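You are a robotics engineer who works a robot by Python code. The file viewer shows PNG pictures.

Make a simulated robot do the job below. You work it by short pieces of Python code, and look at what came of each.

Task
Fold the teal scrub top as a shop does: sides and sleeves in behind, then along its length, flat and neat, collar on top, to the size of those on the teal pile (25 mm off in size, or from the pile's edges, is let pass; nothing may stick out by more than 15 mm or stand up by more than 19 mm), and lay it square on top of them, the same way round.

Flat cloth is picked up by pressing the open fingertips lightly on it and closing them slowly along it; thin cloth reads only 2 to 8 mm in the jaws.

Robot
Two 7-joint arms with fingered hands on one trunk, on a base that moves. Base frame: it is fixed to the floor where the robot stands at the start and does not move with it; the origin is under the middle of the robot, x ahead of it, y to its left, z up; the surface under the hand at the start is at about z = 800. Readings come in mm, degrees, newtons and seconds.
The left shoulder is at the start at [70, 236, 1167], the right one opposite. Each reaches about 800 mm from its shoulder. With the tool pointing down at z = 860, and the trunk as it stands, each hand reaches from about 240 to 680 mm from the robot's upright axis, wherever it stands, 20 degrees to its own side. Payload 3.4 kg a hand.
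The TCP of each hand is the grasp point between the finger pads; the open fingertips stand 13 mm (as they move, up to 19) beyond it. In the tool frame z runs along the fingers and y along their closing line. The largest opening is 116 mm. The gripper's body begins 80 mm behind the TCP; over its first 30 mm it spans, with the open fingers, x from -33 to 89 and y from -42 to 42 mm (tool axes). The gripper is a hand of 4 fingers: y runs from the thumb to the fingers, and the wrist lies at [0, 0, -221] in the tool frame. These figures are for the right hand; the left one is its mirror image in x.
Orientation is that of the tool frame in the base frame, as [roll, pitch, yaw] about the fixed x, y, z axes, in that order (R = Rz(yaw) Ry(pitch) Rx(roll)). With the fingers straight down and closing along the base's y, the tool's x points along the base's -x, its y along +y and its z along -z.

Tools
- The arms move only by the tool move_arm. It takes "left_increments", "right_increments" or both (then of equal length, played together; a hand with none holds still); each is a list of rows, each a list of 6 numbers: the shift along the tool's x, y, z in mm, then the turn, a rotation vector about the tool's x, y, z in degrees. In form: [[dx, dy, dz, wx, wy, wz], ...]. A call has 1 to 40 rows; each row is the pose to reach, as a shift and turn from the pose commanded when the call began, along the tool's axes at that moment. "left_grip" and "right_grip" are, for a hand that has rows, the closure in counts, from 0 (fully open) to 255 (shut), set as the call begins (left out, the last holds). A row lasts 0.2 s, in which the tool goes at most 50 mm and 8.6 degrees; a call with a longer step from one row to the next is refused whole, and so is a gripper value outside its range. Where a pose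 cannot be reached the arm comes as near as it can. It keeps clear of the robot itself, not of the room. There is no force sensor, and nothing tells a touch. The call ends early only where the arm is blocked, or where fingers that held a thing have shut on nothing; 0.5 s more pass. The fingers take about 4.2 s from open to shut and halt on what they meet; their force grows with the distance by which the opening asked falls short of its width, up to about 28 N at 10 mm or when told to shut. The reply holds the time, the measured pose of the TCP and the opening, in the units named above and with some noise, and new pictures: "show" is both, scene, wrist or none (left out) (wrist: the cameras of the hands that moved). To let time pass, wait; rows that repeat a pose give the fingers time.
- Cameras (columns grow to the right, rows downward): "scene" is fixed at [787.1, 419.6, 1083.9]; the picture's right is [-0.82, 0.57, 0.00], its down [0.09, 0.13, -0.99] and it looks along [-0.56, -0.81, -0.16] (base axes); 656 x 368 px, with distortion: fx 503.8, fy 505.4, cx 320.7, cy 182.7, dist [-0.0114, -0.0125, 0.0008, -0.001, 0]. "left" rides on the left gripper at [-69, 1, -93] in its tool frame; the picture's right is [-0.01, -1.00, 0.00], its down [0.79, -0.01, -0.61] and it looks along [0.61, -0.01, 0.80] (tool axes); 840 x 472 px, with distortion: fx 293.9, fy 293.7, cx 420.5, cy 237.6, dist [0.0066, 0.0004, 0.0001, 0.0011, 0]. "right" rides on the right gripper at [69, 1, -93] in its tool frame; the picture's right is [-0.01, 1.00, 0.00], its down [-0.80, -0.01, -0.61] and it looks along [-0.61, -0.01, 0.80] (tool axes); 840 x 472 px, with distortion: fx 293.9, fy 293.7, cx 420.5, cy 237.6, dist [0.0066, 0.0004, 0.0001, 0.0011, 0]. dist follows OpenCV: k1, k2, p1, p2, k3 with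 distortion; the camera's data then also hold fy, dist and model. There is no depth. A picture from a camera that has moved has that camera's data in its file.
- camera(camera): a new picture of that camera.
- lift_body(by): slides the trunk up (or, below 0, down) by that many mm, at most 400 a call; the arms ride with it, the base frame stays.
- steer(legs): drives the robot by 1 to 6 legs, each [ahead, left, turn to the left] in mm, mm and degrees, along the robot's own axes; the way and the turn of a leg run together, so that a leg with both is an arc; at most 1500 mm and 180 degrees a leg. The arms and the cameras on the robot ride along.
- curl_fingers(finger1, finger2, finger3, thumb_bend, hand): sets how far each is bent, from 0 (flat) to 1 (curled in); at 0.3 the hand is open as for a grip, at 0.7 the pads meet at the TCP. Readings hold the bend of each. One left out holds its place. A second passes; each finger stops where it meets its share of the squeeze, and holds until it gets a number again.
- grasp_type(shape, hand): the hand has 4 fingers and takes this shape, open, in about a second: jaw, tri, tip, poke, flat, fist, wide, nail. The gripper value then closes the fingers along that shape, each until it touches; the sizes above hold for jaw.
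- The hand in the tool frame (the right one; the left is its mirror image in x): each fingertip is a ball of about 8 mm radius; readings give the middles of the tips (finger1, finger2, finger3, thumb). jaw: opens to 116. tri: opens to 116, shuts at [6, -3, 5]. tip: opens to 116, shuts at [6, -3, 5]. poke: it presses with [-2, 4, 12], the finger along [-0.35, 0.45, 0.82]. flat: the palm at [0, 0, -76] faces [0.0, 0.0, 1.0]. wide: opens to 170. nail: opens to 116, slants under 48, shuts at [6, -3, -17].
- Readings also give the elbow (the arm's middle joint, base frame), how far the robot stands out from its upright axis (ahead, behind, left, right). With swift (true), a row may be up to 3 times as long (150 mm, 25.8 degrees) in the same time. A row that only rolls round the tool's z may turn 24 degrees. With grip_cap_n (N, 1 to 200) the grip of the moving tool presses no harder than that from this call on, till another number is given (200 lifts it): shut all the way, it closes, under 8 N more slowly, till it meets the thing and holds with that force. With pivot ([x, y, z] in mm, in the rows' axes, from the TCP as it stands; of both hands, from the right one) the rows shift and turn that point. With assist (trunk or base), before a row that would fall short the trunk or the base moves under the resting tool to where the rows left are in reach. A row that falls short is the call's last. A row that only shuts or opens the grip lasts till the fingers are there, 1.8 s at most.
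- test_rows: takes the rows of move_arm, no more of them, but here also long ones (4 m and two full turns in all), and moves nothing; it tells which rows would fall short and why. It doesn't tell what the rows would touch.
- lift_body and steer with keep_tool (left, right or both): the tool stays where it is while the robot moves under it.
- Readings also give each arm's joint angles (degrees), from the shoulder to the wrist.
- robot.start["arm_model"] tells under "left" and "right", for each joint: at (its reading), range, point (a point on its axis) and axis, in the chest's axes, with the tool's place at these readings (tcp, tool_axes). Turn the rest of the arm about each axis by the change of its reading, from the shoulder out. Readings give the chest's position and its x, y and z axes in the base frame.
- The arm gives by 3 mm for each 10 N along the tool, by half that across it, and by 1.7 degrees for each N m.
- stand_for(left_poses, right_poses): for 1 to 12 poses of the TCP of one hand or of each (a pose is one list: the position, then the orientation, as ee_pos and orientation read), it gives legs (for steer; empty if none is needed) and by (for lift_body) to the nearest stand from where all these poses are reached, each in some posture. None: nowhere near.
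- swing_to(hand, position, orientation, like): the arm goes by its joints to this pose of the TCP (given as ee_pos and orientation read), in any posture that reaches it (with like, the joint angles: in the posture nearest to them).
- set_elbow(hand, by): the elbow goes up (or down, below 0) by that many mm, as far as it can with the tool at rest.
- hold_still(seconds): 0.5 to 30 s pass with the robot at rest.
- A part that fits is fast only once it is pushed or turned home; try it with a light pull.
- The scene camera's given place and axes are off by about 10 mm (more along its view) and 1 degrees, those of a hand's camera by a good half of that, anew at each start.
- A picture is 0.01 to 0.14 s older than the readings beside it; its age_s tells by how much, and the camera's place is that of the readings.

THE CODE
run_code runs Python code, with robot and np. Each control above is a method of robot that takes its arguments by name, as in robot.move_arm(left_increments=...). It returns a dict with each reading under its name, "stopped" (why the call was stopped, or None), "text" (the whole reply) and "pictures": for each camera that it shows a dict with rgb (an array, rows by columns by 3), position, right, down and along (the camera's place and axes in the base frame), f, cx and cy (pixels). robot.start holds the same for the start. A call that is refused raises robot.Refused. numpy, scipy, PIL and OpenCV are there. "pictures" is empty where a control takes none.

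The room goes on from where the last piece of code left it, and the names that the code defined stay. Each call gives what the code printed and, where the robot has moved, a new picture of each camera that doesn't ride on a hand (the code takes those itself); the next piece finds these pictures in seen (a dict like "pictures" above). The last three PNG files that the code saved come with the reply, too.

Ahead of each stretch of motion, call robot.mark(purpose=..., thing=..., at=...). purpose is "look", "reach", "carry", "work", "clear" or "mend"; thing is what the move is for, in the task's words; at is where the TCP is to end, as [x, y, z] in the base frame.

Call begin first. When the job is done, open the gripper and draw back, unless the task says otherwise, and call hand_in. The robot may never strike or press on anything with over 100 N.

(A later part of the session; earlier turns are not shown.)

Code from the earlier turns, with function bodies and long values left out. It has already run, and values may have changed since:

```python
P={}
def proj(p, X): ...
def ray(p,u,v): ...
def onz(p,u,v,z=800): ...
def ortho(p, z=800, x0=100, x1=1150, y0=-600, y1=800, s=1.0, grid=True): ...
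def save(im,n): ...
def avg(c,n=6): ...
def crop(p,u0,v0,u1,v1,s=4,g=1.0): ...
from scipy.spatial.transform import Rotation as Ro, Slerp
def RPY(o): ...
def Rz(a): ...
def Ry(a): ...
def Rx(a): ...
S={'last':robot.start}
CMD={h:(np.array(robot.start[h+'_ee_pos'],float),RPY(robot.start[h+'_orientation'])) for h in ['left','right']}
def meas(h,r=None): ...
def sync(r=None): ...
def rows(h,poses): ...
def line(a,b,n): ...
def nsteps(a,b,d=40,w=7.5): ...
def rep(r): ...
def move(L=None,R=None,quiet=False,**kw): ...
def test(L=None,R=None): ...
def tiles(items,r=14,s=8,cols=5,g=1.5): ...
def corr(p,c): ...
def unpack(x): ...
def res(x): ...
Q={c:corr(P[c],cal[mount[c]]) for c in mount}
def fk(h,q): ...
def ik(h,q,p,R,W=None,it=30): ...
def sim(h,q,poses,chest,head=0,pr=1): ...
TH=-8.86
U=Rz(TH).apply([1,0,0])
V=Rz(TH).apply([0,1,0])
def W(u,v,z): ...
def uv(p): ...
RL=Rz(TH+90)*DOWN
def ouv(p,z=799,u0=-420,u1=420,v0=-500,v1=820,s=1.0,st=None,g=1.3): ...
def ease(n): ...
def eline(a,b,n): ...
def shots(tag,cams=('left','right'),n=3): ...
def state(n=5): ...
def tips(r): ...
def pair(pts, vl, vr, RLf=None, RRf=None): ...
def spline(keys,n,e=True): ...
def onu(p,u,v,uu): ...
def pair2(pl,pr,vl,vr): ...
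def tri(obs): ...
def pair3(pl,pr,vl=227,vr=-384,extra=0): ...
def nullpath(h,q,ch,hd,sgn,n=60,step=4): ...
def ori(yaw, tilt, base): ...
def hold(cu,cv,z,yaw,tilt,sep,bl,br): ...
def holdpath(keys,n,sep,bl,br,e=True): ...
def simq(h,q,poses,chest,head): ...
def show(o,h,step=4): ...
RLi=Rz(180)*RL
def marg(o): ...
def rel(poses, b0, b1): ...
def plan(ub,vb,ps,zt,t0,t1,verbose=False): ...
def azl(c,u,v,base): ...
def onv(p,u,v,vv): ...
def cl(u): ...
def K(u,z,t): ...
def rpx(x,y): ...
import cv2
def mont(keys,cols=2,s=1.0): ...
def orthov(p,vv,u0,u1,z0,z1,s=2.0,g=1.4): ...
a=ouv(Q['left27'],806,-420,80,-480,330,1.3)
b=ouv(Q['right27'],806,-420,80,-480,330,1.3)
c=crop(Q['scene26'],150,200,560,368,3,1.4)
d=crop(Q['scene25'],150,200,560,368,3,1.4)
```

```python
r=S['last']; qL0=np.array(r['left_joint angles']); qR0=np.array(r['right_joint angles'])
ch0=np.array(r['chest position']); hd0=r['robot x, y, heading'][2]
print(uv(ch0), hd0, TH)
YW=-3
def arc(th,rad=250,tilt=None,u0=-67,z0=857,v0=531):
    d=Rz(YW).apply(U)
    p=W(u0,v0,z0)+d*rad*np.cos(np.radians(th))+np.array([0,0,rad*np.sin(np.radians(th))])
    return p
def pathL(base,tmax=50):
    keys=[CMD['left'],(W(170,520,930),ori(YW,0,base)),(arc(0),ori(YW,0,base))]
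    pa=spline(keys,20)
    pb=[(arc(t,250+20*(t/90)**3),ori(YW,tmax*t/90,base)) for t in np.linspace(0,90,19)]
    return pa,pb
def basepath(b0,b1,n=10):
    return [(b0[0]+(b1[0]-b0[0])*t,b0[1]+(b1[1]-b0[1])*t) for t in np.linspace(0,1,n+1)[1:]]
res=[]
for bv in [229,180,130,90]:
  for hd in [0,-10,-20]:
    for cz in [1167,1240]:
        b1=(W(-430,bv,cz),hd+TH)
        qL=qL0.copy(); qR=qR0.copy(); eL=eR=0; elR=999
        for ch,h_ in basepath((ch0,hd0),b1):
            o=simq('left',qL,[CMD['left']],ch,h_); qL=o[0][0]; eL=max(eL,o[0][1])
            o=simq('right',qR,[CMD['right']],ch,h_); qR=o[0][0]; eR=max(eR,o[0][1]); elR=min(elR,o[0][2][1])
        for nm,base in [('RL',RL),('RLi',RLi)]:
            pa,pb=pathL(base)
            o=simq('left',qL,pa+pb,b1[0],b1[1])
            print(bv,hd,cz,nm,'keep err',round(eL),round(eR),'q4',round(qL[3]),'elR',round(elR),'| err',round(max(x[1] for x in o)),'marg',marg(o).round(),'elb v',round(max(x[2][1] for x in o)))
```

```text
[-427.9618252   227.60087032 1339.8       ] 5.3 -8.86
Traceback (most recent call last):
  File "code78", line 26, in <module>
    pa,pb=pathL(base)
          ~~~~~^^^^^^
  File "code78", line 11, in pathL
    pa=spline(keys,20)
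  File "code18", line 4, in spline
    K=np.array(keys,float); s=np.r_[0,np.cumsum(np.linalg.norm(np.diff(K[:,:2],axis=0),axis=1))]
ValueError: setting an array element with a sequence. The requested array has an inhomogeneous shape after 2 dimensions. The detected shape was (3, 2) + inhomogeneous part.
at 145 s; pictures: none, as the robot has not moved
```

```python
from scipy.interpolate import CubicSpline, PchipInterpolator
from scipy.spatial.transform import Slerp
def pspl(keys,n,e=True):
    Ps=np.array([k[0] for k in keys]); Rs=Ro.concatenate([k[1] for k in keys])
    d=np.linalg.norm(np.diff(Ps,axis=0),axis=1)
    a=np.array([(keys[i][1].inv()*keys[i+1][1]).magnitude() for i in range(len(keys)-1)])*180/np.pi
    s=np.r_[0,np.cumsum(np.maximum(d,a*5.5)+1e-6)]
    t=np.linspace(0,1,n+1)[1:]
    if e: t=0.5*t+0.5*(3*t**2-2*t**3)
    f=PchipInterpolator(s,Ps); sl=Slerp(s,Rs)
    return [(f(x),sl(min(x,s[-1]))) for x in t*s[-1]]
def steps(h,poses):
    pp=[CMD[h]]+list(poses)
    return (round(max(np.linalg.norm(pp[i+1][0]-pp[i][0]) for i in range(len(poses))),1),round(max((pp[i][1].inv()*pp[i+1][1]).magnitude() for i in range(len(poses)))*180/np.pi,1))
def pathL(base,tmax=50):
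    keys=[CMD['left'],(W(170,520,930),ori(YW,0,base)),(arc(0),ori(YW,0,base))]
    pa=pspl(keys,20)
    pb=[(arc(t,250+20*(t/90)**3),ori(YW,tmax*t/90,base)) for t in np.linspace(0,90,19)]
    return pa,pb
for bv in [229,180,130,90]:
  for hd in [0,-10,-20]:
    for cz in [1167,1240]:
        b1=(W(-430,bv,cz),hd+TH)
        qL=qL0.copy(); qR=qR0.copy(); eL=eR=0; elR=999
        for ch,h_ in basepath((ch0,hd0),b1):
            o=simq('left',qL,[CMD['left']],ch,h_); qL=o[0][0]; eL=max(eL,o[0][1])
            o=simq('right',qR,[CMD['right']],ch,h_); qR=o[0][0]; eR=max(eR,o[0][1]); elR=min(elR,o[0][2][1])
        for nm,base in [('RL',RL)]:
            pa,pb=pathL(base)
            o=simq('left',qL,pa+pb,b1[0],b1[1])
            print(bv,hd,cz,nm,'keep err',round(eL),round(eR),'q4',round(qL[3]),'elR',round(elR),'| err',round(max(x[1] for x in o)),'marg',marg(o).round(),'elb v',round(max(x[2][1] for x in o)))
```

```text
229 0 1167 RL keep err 0 0 q4 132 elR -94 | err 90 marg [ 71.  28.  66.   0.  60.  19. 126.] elb v 740
229 0 1240 RL keep err 0 0 q4 137 elR -90 | err 206 marg [ 82.   3.  66.   0.  50.  27. 121.] elb v 741
229 -10 1167 RL keep err 0 0 q4 140 elR -90 | err 115 marg [ 60.   3.  66.   0.  61.  17. 129.] elb v 725
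229 -10 1240 RL keep err 4 0 q4 144 elR -87 | err 154 marg [ 62.   0.  59.   0.  53.  28. 125.] elb v 725
229 -20 1167 RL keep err 7 0 q4 144 elR -88 | err 76 marg [ 27.   0.  66.   0.  64.  11. 129.] elb v 704
229 -20 1240 RL keep err 47 0 q4 144 elR -86 | err 108 marg [ 20.   0.  59.   0.  57.  13. 130.] elb v 703
180 0 1167 RL keep err 0 0 q4 130 elR -101 | err 49 marg [ 72.  22.  66.   0.  60.  20. 126.] elb v 692
180 0 1240 RL keep err 0 0 q4 134 elR -95 | err 111 marg [ 83.  10.  65.   0.  54.  29. 130.] elb v 691
180 -10 1167 RL keep err 0 0 q4 136 elR -93 | err 64 marg [ 63.   0.  67.   0.  62.  19. 123.] elb v 677
180 -10 1240 RL keep err 0 0 q4 141 elR -89 | err 87 marg [ 63.   0.  61.   0.  56.  30. 127.] elb v 677
180 -20 1167 RL keep err 0 0 q4 140 elR -90 | err 33 marg [ 23.   0.  68.   0.  65.   7. 117.] elb v 654
180 -20 1240 RL keep err 7 0 q4 144 elR -87 | err 88 marg [  5.   0.  60.   0.  60.   0. 120.] elb v 654
130 0 1167 RL keep err 0 0 q4 125 elR -110 | err 0 marg [ 73.  18.  67.   1.  61.  22. 116.] elb v 642
130 0 1240 RL keep err 0 0 q4 129 elR -101 | err 478 marg [0. 0. 0. 0. 0. 0. 0.] elb v 642
130 -10 1167 RL keep err 0 0 q4 131 elR -102 | err 5 marg [ 64.   0.  69.   0.  62.  21. 113.] elb v 627
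130 -10 1240 RL keep err 0 0 q4 135 elR -92 | err 33 marg [ 65.   0.  61.   0.  59.  32. 115.] elb v 626
130 -20 1167 RL keep err 0 0 q4 133 elR -95 | err 8 marg [ 21.   0.  71.   1.  67.   5. 106.] elb v 604
130 -20 1240 RL keep err 0 0 q4 138 elR -89 | err 90 marg [  2.   0.  61.   0.  60.   0. 107.] elb v 603
90 0 1167 RL keep err 0 0 q4 120 elR -116 | err 5 marg [ 75.  16.  68.   7.  61.  23. 108.] elb v 602
90 0 1240 RL keep err 0 0 q4 124 elR -105 | err 81 marg [15. 11. 17.  3. 58. 32. 38.] elb v 602
90 -10 1167 RL keep err 0 0 q4 125 elR -111 | err 3 marg [ 65.   0.  71.   7.  63.  22. 104.] elb v 587
90 -10 1240 RL keep err 0 0 q4 129 elR -97 | err 50 marg [ 65.   0.  61.   2.  61.  33. 106.] elb v 586
90 -20 1167 RL keep err 0 7 q4 127 elR -110 | err 9 marg [24.  0. 73.  9. 68.  7. 98.] elb v 563
90 -20 1240 RL keep err 0 18 q4 131 elR -113 | err 90 marg [ 2.  0. 62.  2. 58.  0. 98.] elb v 563
at 145 s; pictures: none, as the robot has not moved
```

```python
def arc2(th,rad,u0=-70,z0=857,v0=533):
    d=Rz(YW).apply(U)
    return W(u0,v0,z0)+d*rad*np.cos(np.radians(th))+np.array([0,0,rad*np.sin(np.radians(th))])
print(uv(arc2(0,275)))
def pathL(base,tmax):
    keys=[CMD['left'],(W(190,520,930),ori(YW,0,base)),(arc2(0,275),ori(YW,0,base))]
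    pa=pspl(keys,20)
    pb=[(arc2(t,275-15*np.sin(np.radians(2*t))+15*(t/90)**3),ori(YW,tmax*min(1,t/50),base)) for t in np.linspace(0,90,19)]
    return pa,pb
for bv in [130,90,50]:
  for hd in [0,-8,-16]:
    for cz in [1100,1167]:
        b1=(W(-430,bv,cz),hd+TH)
        qL=qL0.copy(); qR=qR0.copy(); eL=eR=0; elR=999
        for ch,h_ in basepath((ch0,hd0),b1):
            o=simq('left',qL,[CMD['left']],ch,h_); qL=o[0][0]; eL=max(eL,o[0][1])
            o=simq('right',qR,[CMD['right']],ch,h_); qR=o[0][0]; eR=max(eR,o[0][1]); elR=min(elR,o[0][2][1])
        for tm in [40]:
            pa,pb=pathL(RL,tm)
            o=simq('left',qL,pa+pb,b1[0],b1[1])
            print(bv,hd,cz,tm,'keep err',round(eL),round(eR),'| err',round(max(x[1] for x in o)),'marg',marg(o).round(),'q pinch',o[20][0].round(),'q top',o[-1][0].round())
```

```text
[204.62312206 518.60761203 857.        ]
130 0 1100 40 keep err 0 0 | err 19 marg [ 69.  42.  69.   9.  61.  14. 115.] q pinch [  85.   26.  -76.   17. -103.   90.   -8.] q top [100. 105. -50. 126. -76.  94.  22.]
130 0 1167 40 keep err 0 0 | err 276 marg [ 0.  0. 11.  6. 60. 22. 65.] q pinch [  82.   15.  -78.    8. -100.   80.  -18.] q top [170. -23. 119. 135.  67.  62. -96.]
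130 -8 1100 40 keep err 0 0 | err 0 marg [ 69.  28.  73.  17.  61.  11. 113.] q pinch [  81.   46.  -74.   41. -101.   92.   -1.] q top [100. 119. -47. 127. -72.  95.  18.]
130 -8 1167 40 keep err 0 0 | err 0 marg [ 75.  13.  70.   7.  61.  21. 114.] q pinch [ 75.  43. -77.  36. -99.  83.  -3.] q top [ 95. 134. -57. 137. -72.  78.  12.]
130 -16 1100 40 keep err 0 0 | err 0 marg [ 70.  12.  78.  17.  62.  10. 110.] q pinch [ 75.  64. -69.  56. -99.  92.   4.] q top [ 98. 135. -43. 127. -67.  95.  12.]
130 -16 1167 40 keep err 0 0 | err 0 marg [ 69.   0.  72.   7.  63.  21. 109.] q pinch [ 70.  62. -75.  52. -96.  82.   3.] q top [101. 147. -56. 137. -70.  83.   6.]
90 0 1100 40 keep err 0 0 | err 71 marg [ 69.  28.  70.   9.  42.  15. 107.] q pinch [  81.   29.  -56.   16. -122.   95.  -12.] q top [ 73. 119. -35. 120. -66.  79.   9.]
90 0 1167 40 keep err 0 0 | err 93 marg [ 76.  20.  68.  15.  50.  23. 108.] q pinch [  75.   29.  -65.   19. -114.   87.  -13.] q top [ 75. 127. -49. 129. -68.  66.   6.]
90 -8 1100 40 keep err 0 0 | err 0 marg [ 70.  24.  75.  23.  60.  12. 105.] q pinch [  82.   43.  -72.   29. -104.   91.  -10.] q top [ 96. 123. -47. 121. -71.  92.   9.]
90 -8 1167 40 keep err 0 0 | err 0 marg [ 77.  10.  72.  14.  61.  22. 105.] q pinch [  77.   37.  -75.   16. -100.   82.  -16.] q top [ 91. 137. -58. 130. -70.  75.   3.]
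90 -16 1100 40 keep err 0 0 | err 0 marg [ 72.   8.  81.  23.  61.  11. 102.] q pinch [  74.   63.  -66.   48. -102.   92.   -4.] q top [ 93. 139. -45. 121. -66.  91.   2.]
90 -16 1167 40 keep err 0 0 | err 1 marg [ 69.   0.  75.  14.  64.  22. 101.] q pinch [ 69.  61. -72.  43. -97.  83.  -6.] q top [101. 147. -59. 130. -71.  84.  -1.]
50 0 1100 40 keep err 0 0 | err 126 marg [70. 32. 71.  9. 50. 16. 99.] q pinch [  85.   33.  -69.   21. -111.   93.  -19.] q top [ 82. 115. -42. 113. -70.  85.   3.]
50 0 1167 40 keep err 0 0 | err 130 marg [ 66.  49.  69.  13.  26.   0. 100.] q pinch [  81.   31.  -37.   15. -136.   94.  -20.] q top [   0.   58.   60.  122. -102.  115.    3.]
50 -8 1100 40 keep err 0 0 | err 16 marg [71. 16. 76.  9. 49. 12. 97.] q pinch [  81.   43.  -61.   16. -115.   92.  -18.] q top [ 83. 131. -45. 114. -64.  83.  -2.]
50 -8 1167 40 keep err 0 0 | err 23 marg [78.  0. 73. 14. 46. 22. 97.] q pinch [  69.   45.  -52.   16. -118.   89.  -14.] q top [ 71. 147. -56. 123. -55.  60. -13.]
50 -16 1100 40 keep err 0 20 | err 0 marg [73.  5. 85. 31. 56. 11. 94.] q pinch [  75.   60.  -62.   35. -106.   93.  -14.] q top [ 88. 142. -47. 113. -64.  88.  -7.]
50 -16 1167 40 keep err 0 30 | err 2 marg [72.  0. 77. 22. 64. 23. 93.] q pinch [ 71.  56. -69.  27. -99.  83. -17.] q top [ 98. 147. -61. 122. -70.  82.  -9.]
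at 145 s; pictures: none, as the robot has not moved
```

```python
robot.mark(purpose="mend",thing="teal scrub top",at=[round(float(x),1) for x in W(205,520,857)])
r=robot.lift_body(by=-200,keep_tool='both'); S['last']=r; print(r['stopped'],r['chest position'])
r=robot.steer(legs=[[-8,-96,-21.8]],keep_tool='both'); S['last']=r; sync(r); print(r['stopped']); rep(r)
print(uv(np.array(r['chest position'])), r['robot x, y, heading'][2]-TH)
print(r['left_joint angles'],r['right_joint angles'],uv(np.array(r['left_elbow'])),uv(np.array(r['right_elbow'])))
```

```text
None [156.7, 223.5, 1140.2]
None
t 152.8 stopped None base [134.6, 128.7, -16.6] chest [139.3, 131.0, 1140.6] out [490.0, 260.0, 570.0, 290.0]
  left [656.7, 434.6, 1099.3] [-179.9, 37.1, 170.9] open 115.5 elbow [297.0, 609.0, 1141.0] q [99.7, 107.1, -69.7, 127.3, -91.7, 82.4, -61.8] cmd-meas [0. 0. 0.]
  right [589.9, 212.6, 965.1] [-179.9, 39.9, -131.3] open 115.5 elbow [386.0, -159.0, 1245.0] q [114.5, -1.1, -111.1, 98.4, 83.6, -33.1, -45.3] cmd-meas [0. 0. 0.]
[-431.46933089  133.23462951 1140.6       ] -7.740000000000002
[99.7, 107.1, -69.7, 127.3, -91.7, 82.4, -61.8] [114.5, -1.1, -111.1, 98.4, 83.6, -33.1, -45.3] [-349.27292271  629.82001037 1141.        ] [-143.04706523 -115.30809654 1245.        ]
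at 153 s; pictures: scene
```

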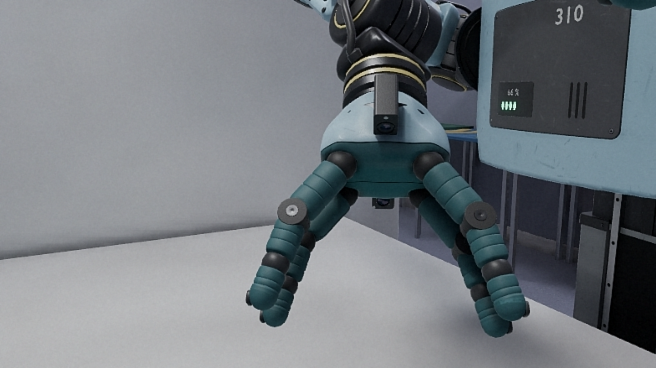

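```python
OL=ori(YW,0,RL)
pa=pspl([CMD['left'],(W(170,520,975),ori(YW-12,4,RL)),(W(205,519,900),OL)],15)
print(steps('left',pa))
t=test(pa,None)['text']; print(t[:400])
```

```text
(np.float64(30.1), 8.0)
every row is in reach
left fingertips at the last pose, as now bent (base frame): [[767.0, 446.0, 895.0], [759.0, 409.0, 895.0], [888.0, 382.0, 895.0], [896.0, 419.0, 896.0]]
at 153 s; pictures: scene
```

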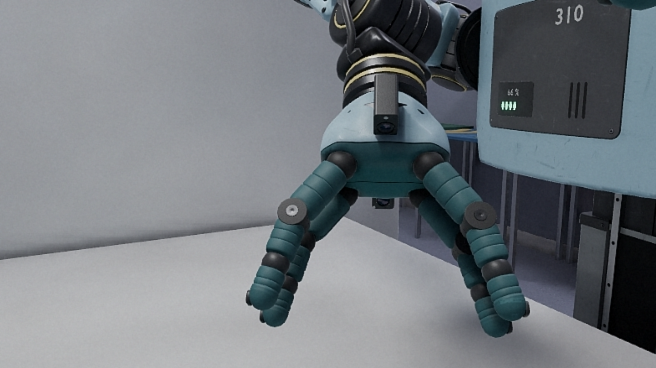

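```python
r=move(pa,None,left_grip=143); tips(r)
shots('m1',['left','right'],3)
```

```text
t 156.3 stopped None base [134.6, 128.7, -16.6] chest [140.8, 130.5, 1140.6] out [650.0, 260.0, 570.0, 290.0]
  left [828.6, 414.2, 900.0] [-179.9, -0.1, -101.7] open 50.5 elbow [522.0, 449.9, 1121.9] q [83.3, 47.3, -78.5, 43.1, -97.9, 90.8, 0.5] cmd-meas [-1.  -0.1  0. ]
  right [590.2, 212.7, 965.1] [-179.9, 39.9, -131.3] open 115.5 elbow [386.0, -159.0, 1246.0] q [114.8, -1.2, -111.2, 98.6, 83.4, -33.0, -44.9] cmd-meas [-0.3 -0.1  0. ]
    left uv [206.  519.2 900. ] cmd [205. 519. 900.] tipz [895.2 895.4 895.3 894.9] tips [[33.6, 4.7], [33.7, 4.6], [-33.2, 4.8], [-32.8, 5.1]] open 50.5 [0.52, 0.52, 0.53, 0.53]
    right uv [  1.5 283.4 965.1] cmd [  1.2 283.3 965.1] tipz [948.4 973.8 973.4 948.2] tips [[66.0, 5.1], [65.5, 4.4], [-66.1, 5.9], [-66.4, 5.9]] open 115.5 [0.3, 0.3, 0.3, 0.3]
at 156 s; pictures: scene, hands.png
```

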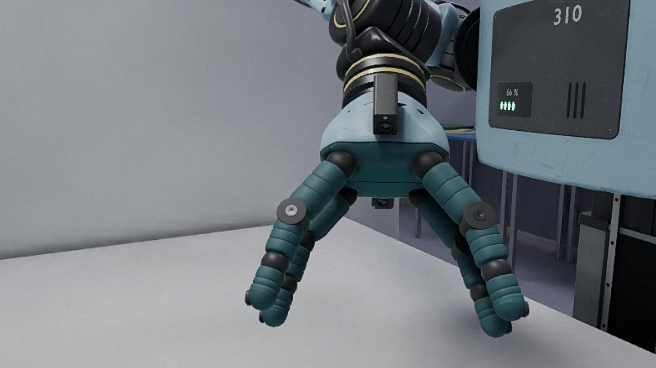

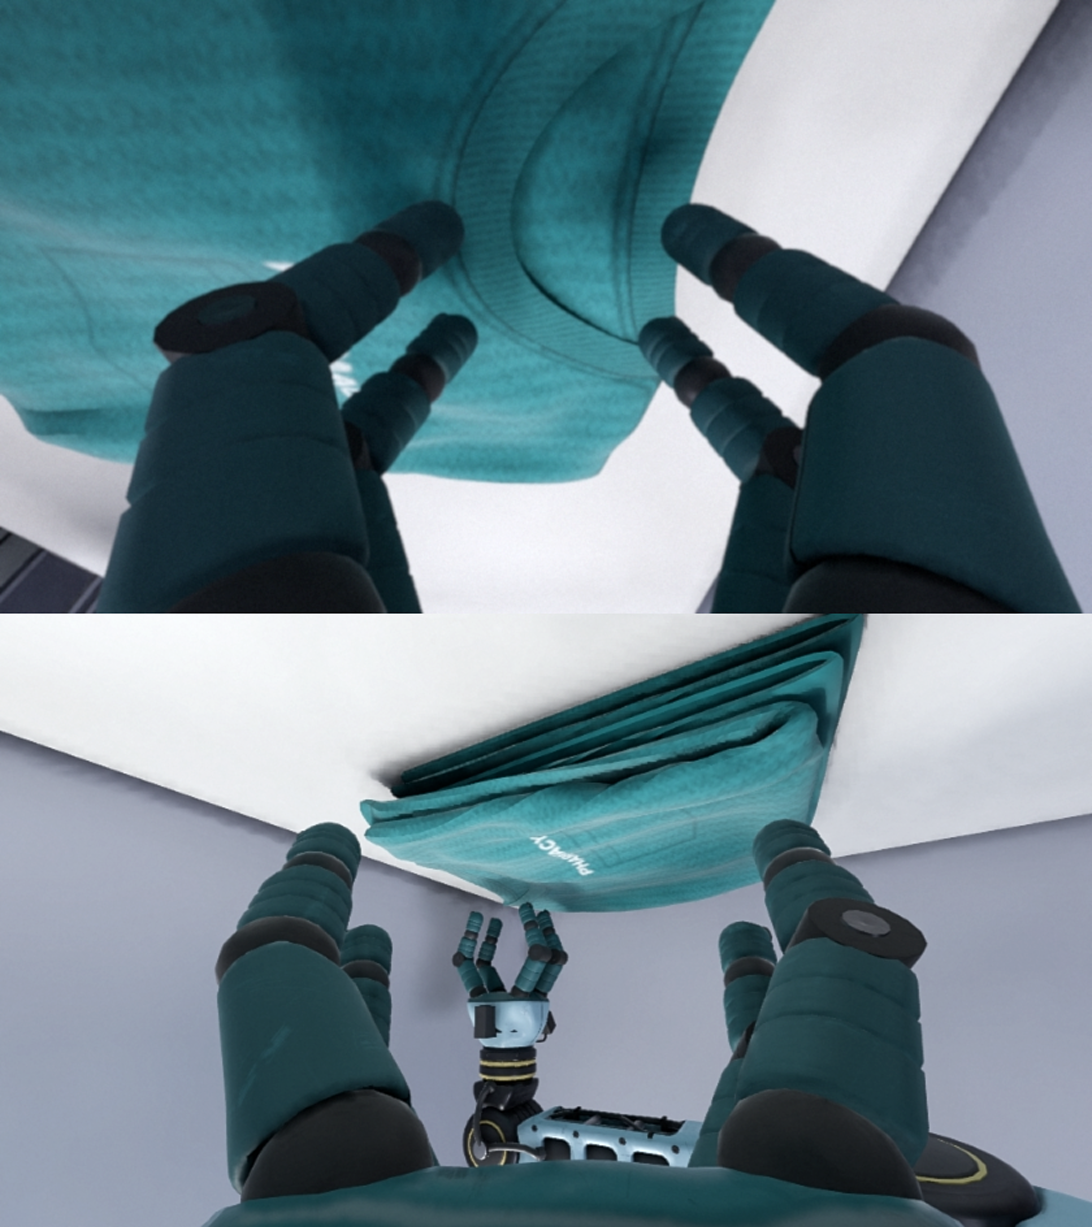

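```python
save(crop(Q['leftm1'],300,0,620,330,3.5,1.8),'a.png')
a=ouv(Q['leftm1'],846,100,300,380,620,3.0,g=1.8); b=ouv(Q['leftm0'],846,100,300,380,620,3.0,g=1.4)
save(np.hstack([a,b]),'b.png')
save(mont(['left','right','left2','right2','left3','right3'],2,0.85),'c.png')
```

```text
at 156 s; pictures: a.png, b.png, c.png
```

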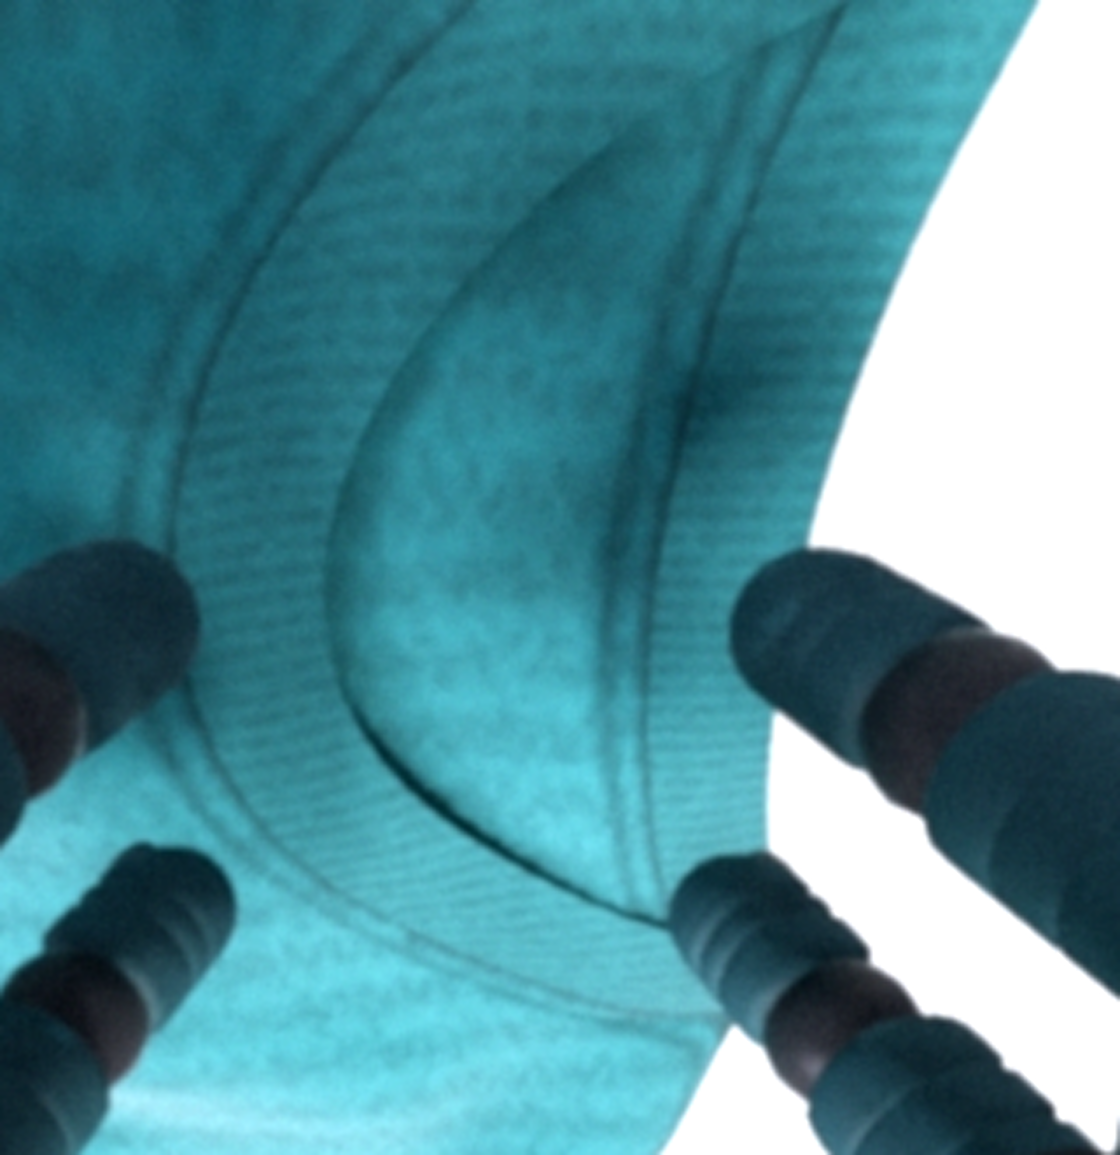

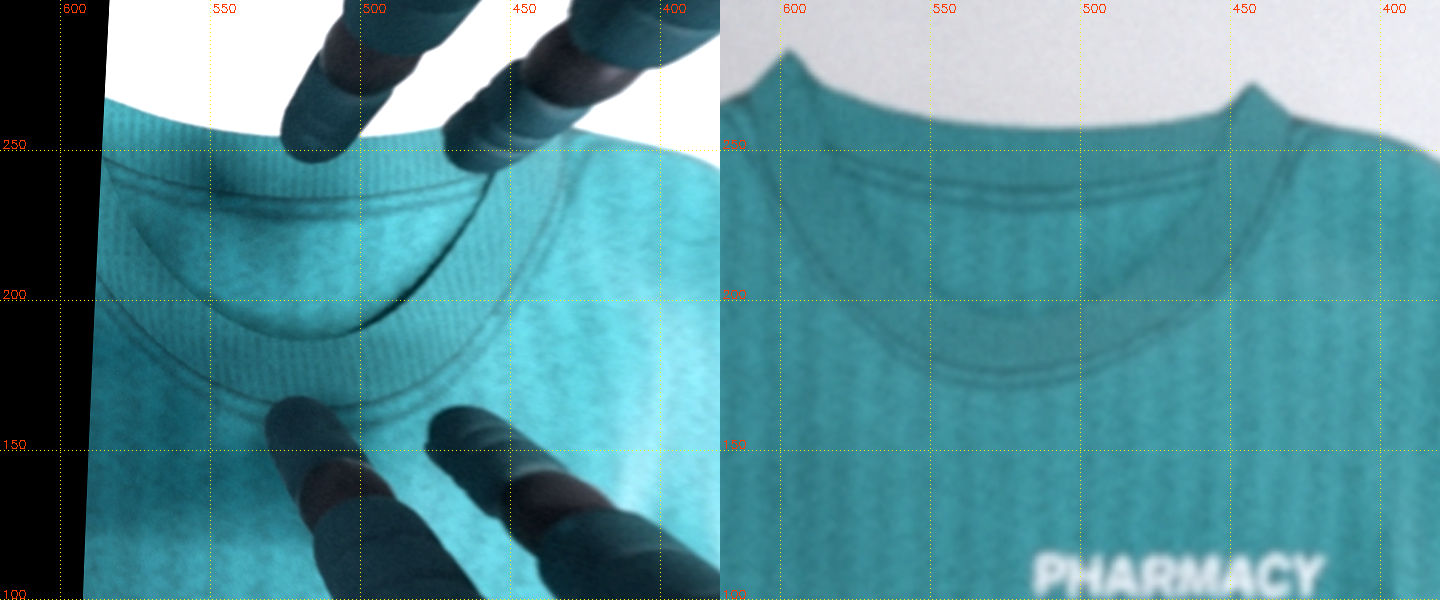

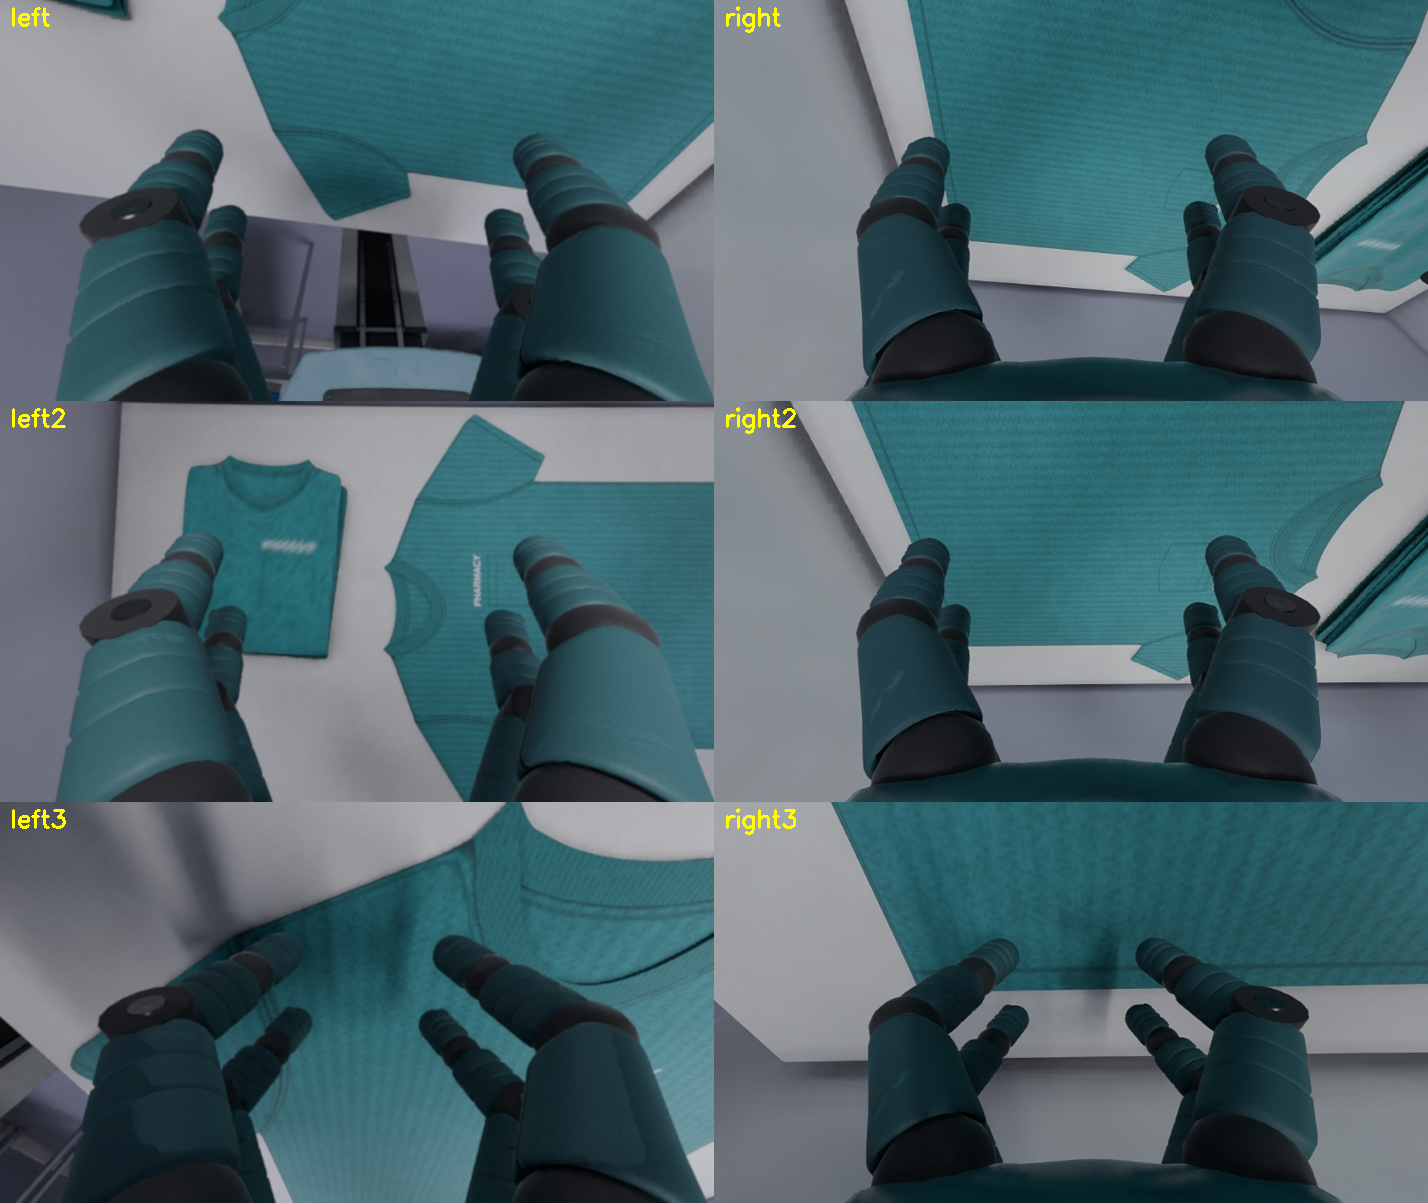

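```python
def touch(h,r):
    p=np.array(r[h+'_ee_pos']); t=np.array(r[h+'_fingertips'])
    return round(float(p[2]-CMD[h][0][2]),2), t[:,2].round(1).tolist(), round(r[h+'_opening'],1)
r=move(eline(CMD['left'],(W(204,519,860),OL),3),None,quiet=True); print(860,touch('left',r))
for z in [857,854,851,848]:
    r=move([(W(204,519,z),OL)],None,quiet=True); tt=touch('left',r); print(z,tt)
    if tt[0]>0.7 or np.mean(tt[1])<4.0: break
shots('m2',['left','right'],3)
```

```text
860 (1.0, [4.7, 4.6, 4.8, 5.1], 50.7)
857 (2.1, [4.7, 4.4, 4.8, 5.1], 50.9)
at 158 s; pictures: scene, hands.png
```

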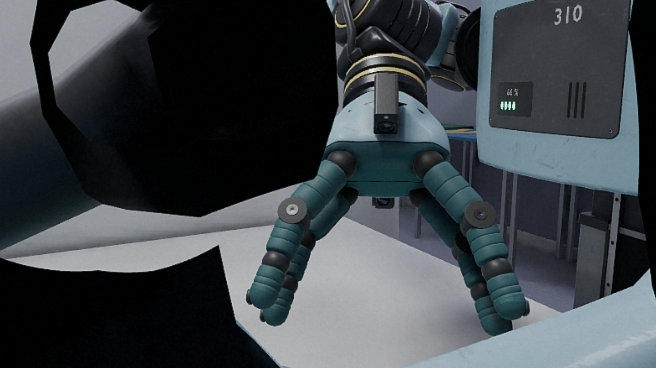

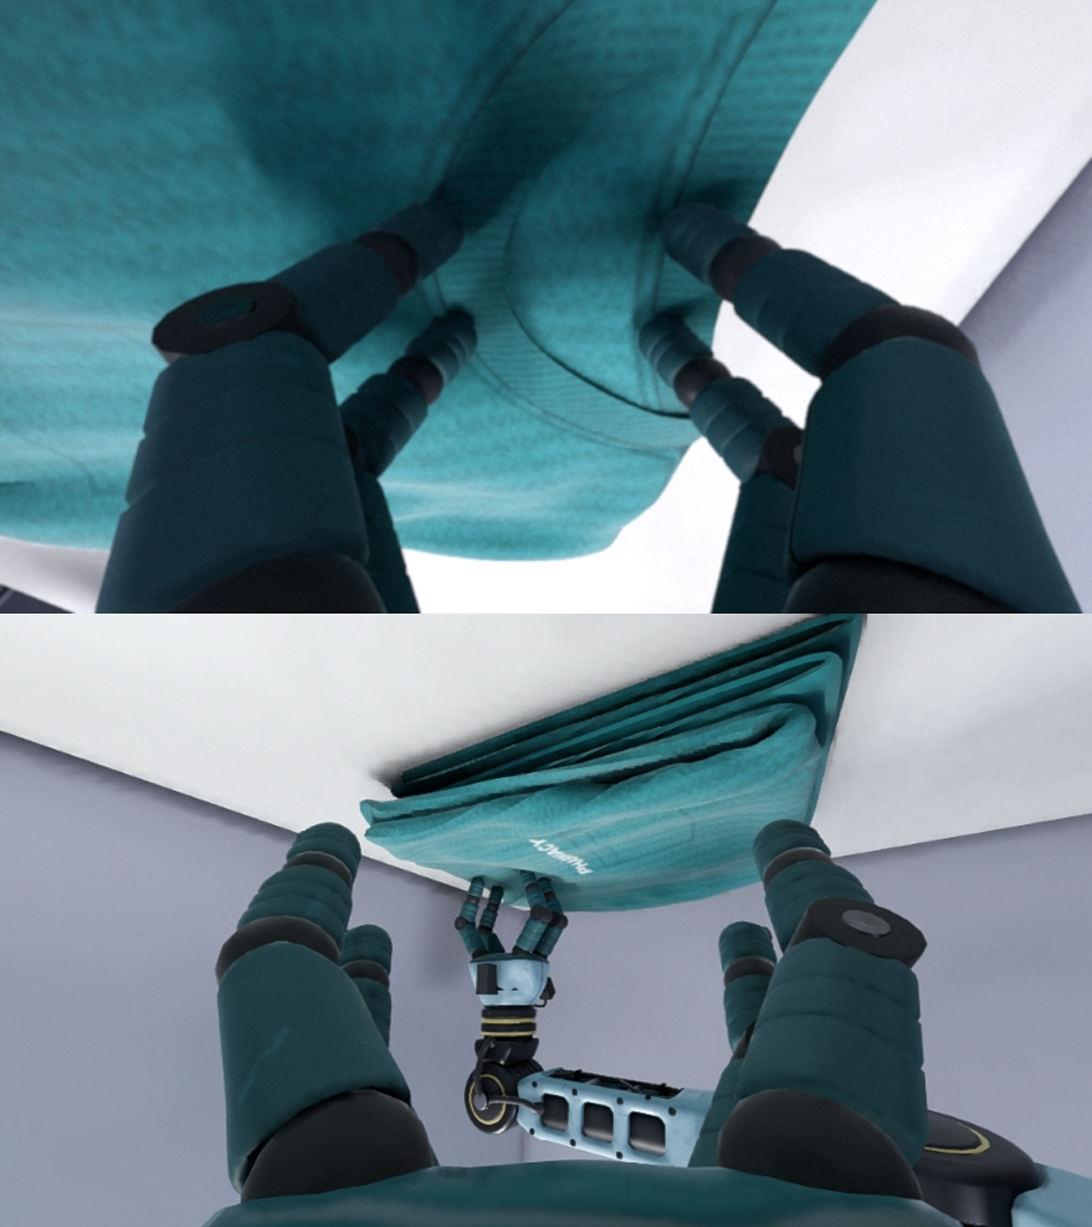

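```python
tips(S['last']); print(S['last']['left_orientation'])
r=move([(W(204,519,856.5),OL)]*2,None,quiet=True,left_grip=255); print(touch('left',r)); tips(r); print(r['left_orientation'])
shots('m3',['left','right'],3)
```

```text
left uv [204.6 519.1 859.1] cmd [204. 519. 857.] tipz [854.5 854.9 854.2 853.9] tips [[33.6, 4.7], [33.7, 4.4], [-33.2, 4.8], [-32.8, 5.1]] open 50.9 [0.52, 0.52, 0.53, 0.53]
    right uv [  1.  283.  965.2] cmd [  1.2 283.3 965.1] tipz [948.5 973.9 973.5 948.3] tips [[66.0, 5.1], [65.5, 4.4], [-66.1, 5.9], [-66.4, 5.9]] open 115.5 [0.3, 0.3, 0.3, 0.3]
[179.8, -0.1, -101.8]
(2.0, [5.8, 6.7, 4.9, 5.1], 0.0)
    left uv [204.4 519.2 858.5] cmd [204.  519.  856.5] tipz [852.7 851.9 853.7 853.3] tips [[14.2, 5.8], [14.1, 6.7], [-2.5, 4.9], [-2.2, 5.1]] open 0.0 [0.66, 0.66, 0.73, 0.7]
    right uv [  1.  283.1 965.2] cmd [  1.2 283.3 965.1] tipz [948.5 973.9 973.5 948.3] tips [[66.0, 5.1], [65.5, 4.4], [-66.1, 5.9], [-66.4, 5.9]] open 115.5 [0.3, 0.3, 0.3, 0.3]
[179.9, -0.2, -101.8]
at 161 s; pictures: scene, hands.png
```

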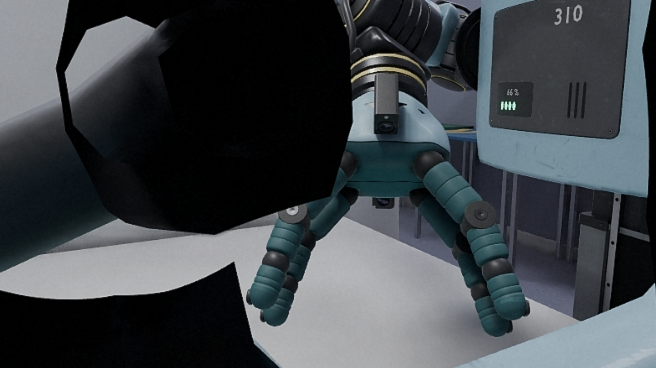

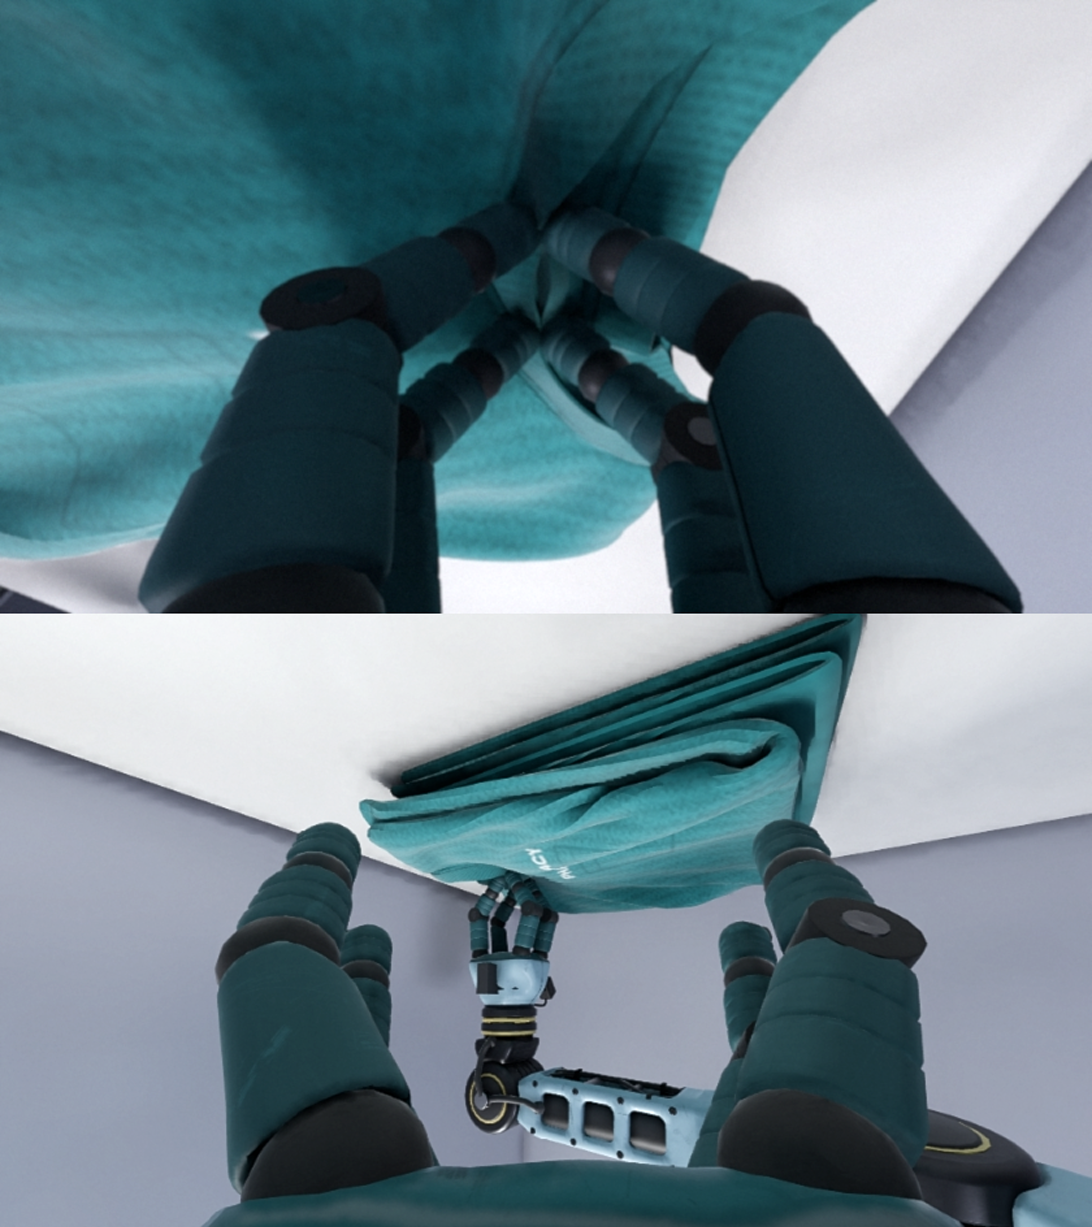

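```python
a=np.array(crop(Q['rightm2'],260,0,680,240,3,1.3))[::-1,::-1]; b=np.array(crop(Q['rightm3'],260,0,680,240,3,1.3))[::-1,::-1]
save(np.vstack([a,b]).copy(),'a.png')
save(crop(Q['leftm3'],280,0,640,400,3,1.9),'b.png')
```

```text
at 161 s; pictures: a.png, b.png
```

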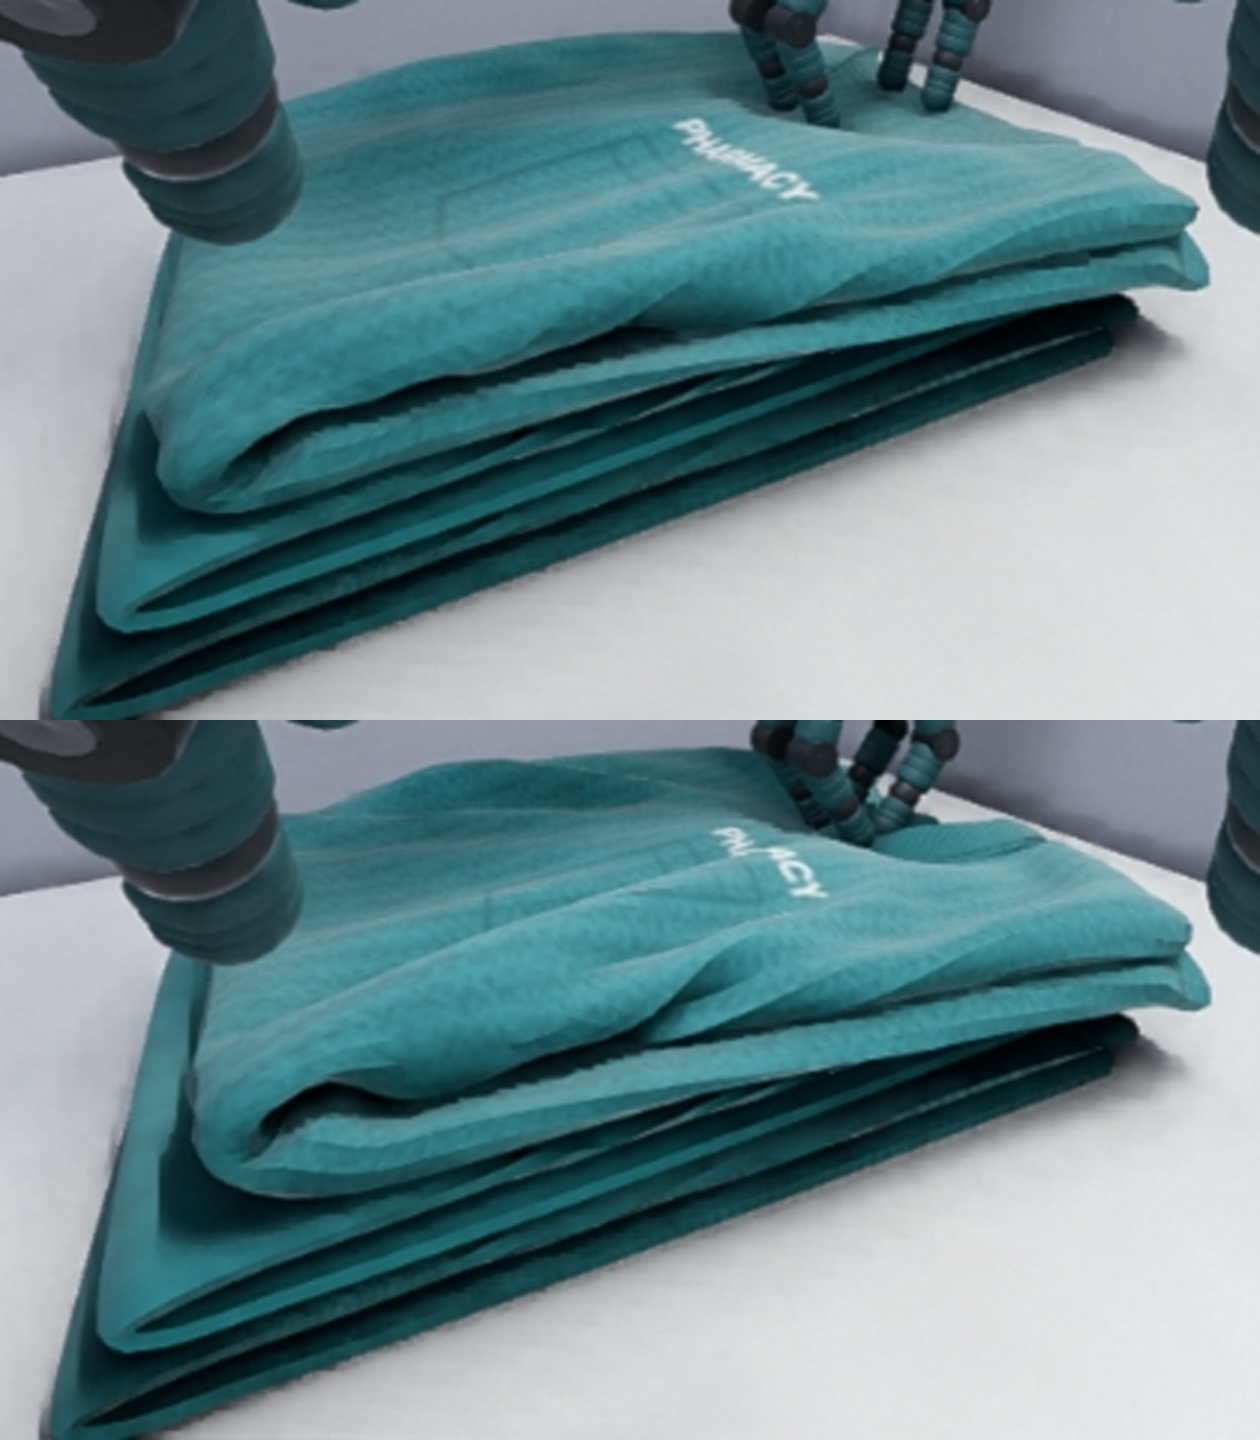

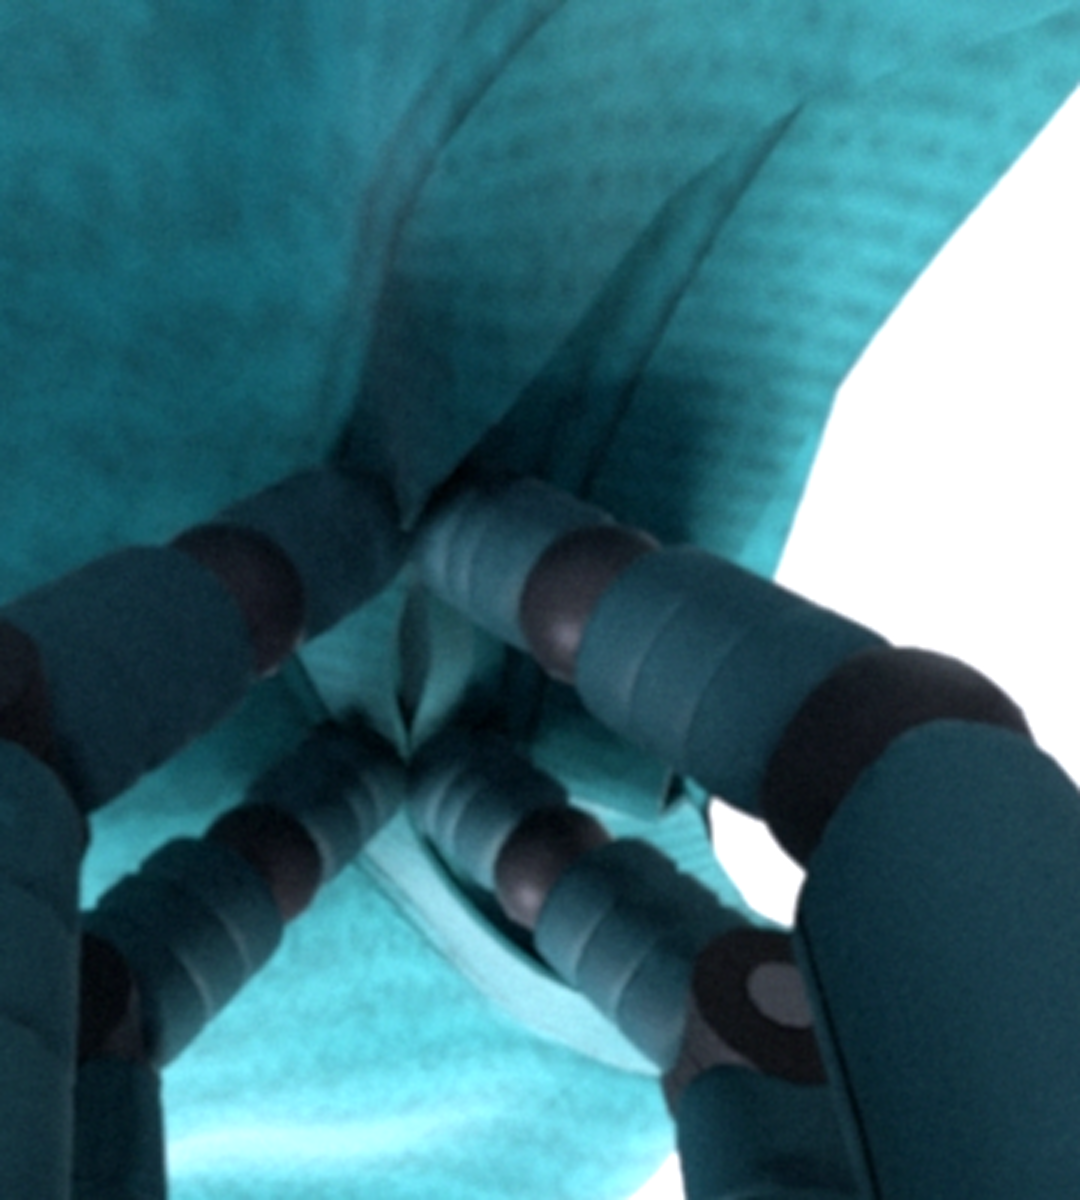

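```python
save(mont(['left4','right4','left5','right5','left6','right6','left7','right7'],2,0.85),'a.png')
save(mont(['left8','right8','left9','right9','left10','right10','left11','right11'],2,0.85),'b.png')
save(mont(['scene8','scene9','scene10','scene11','scene12','scene13','scene14','scene15'],2,0.85),'c.png')
```

```text
at 161 s; pictures: a.png, b.png, c.png
```

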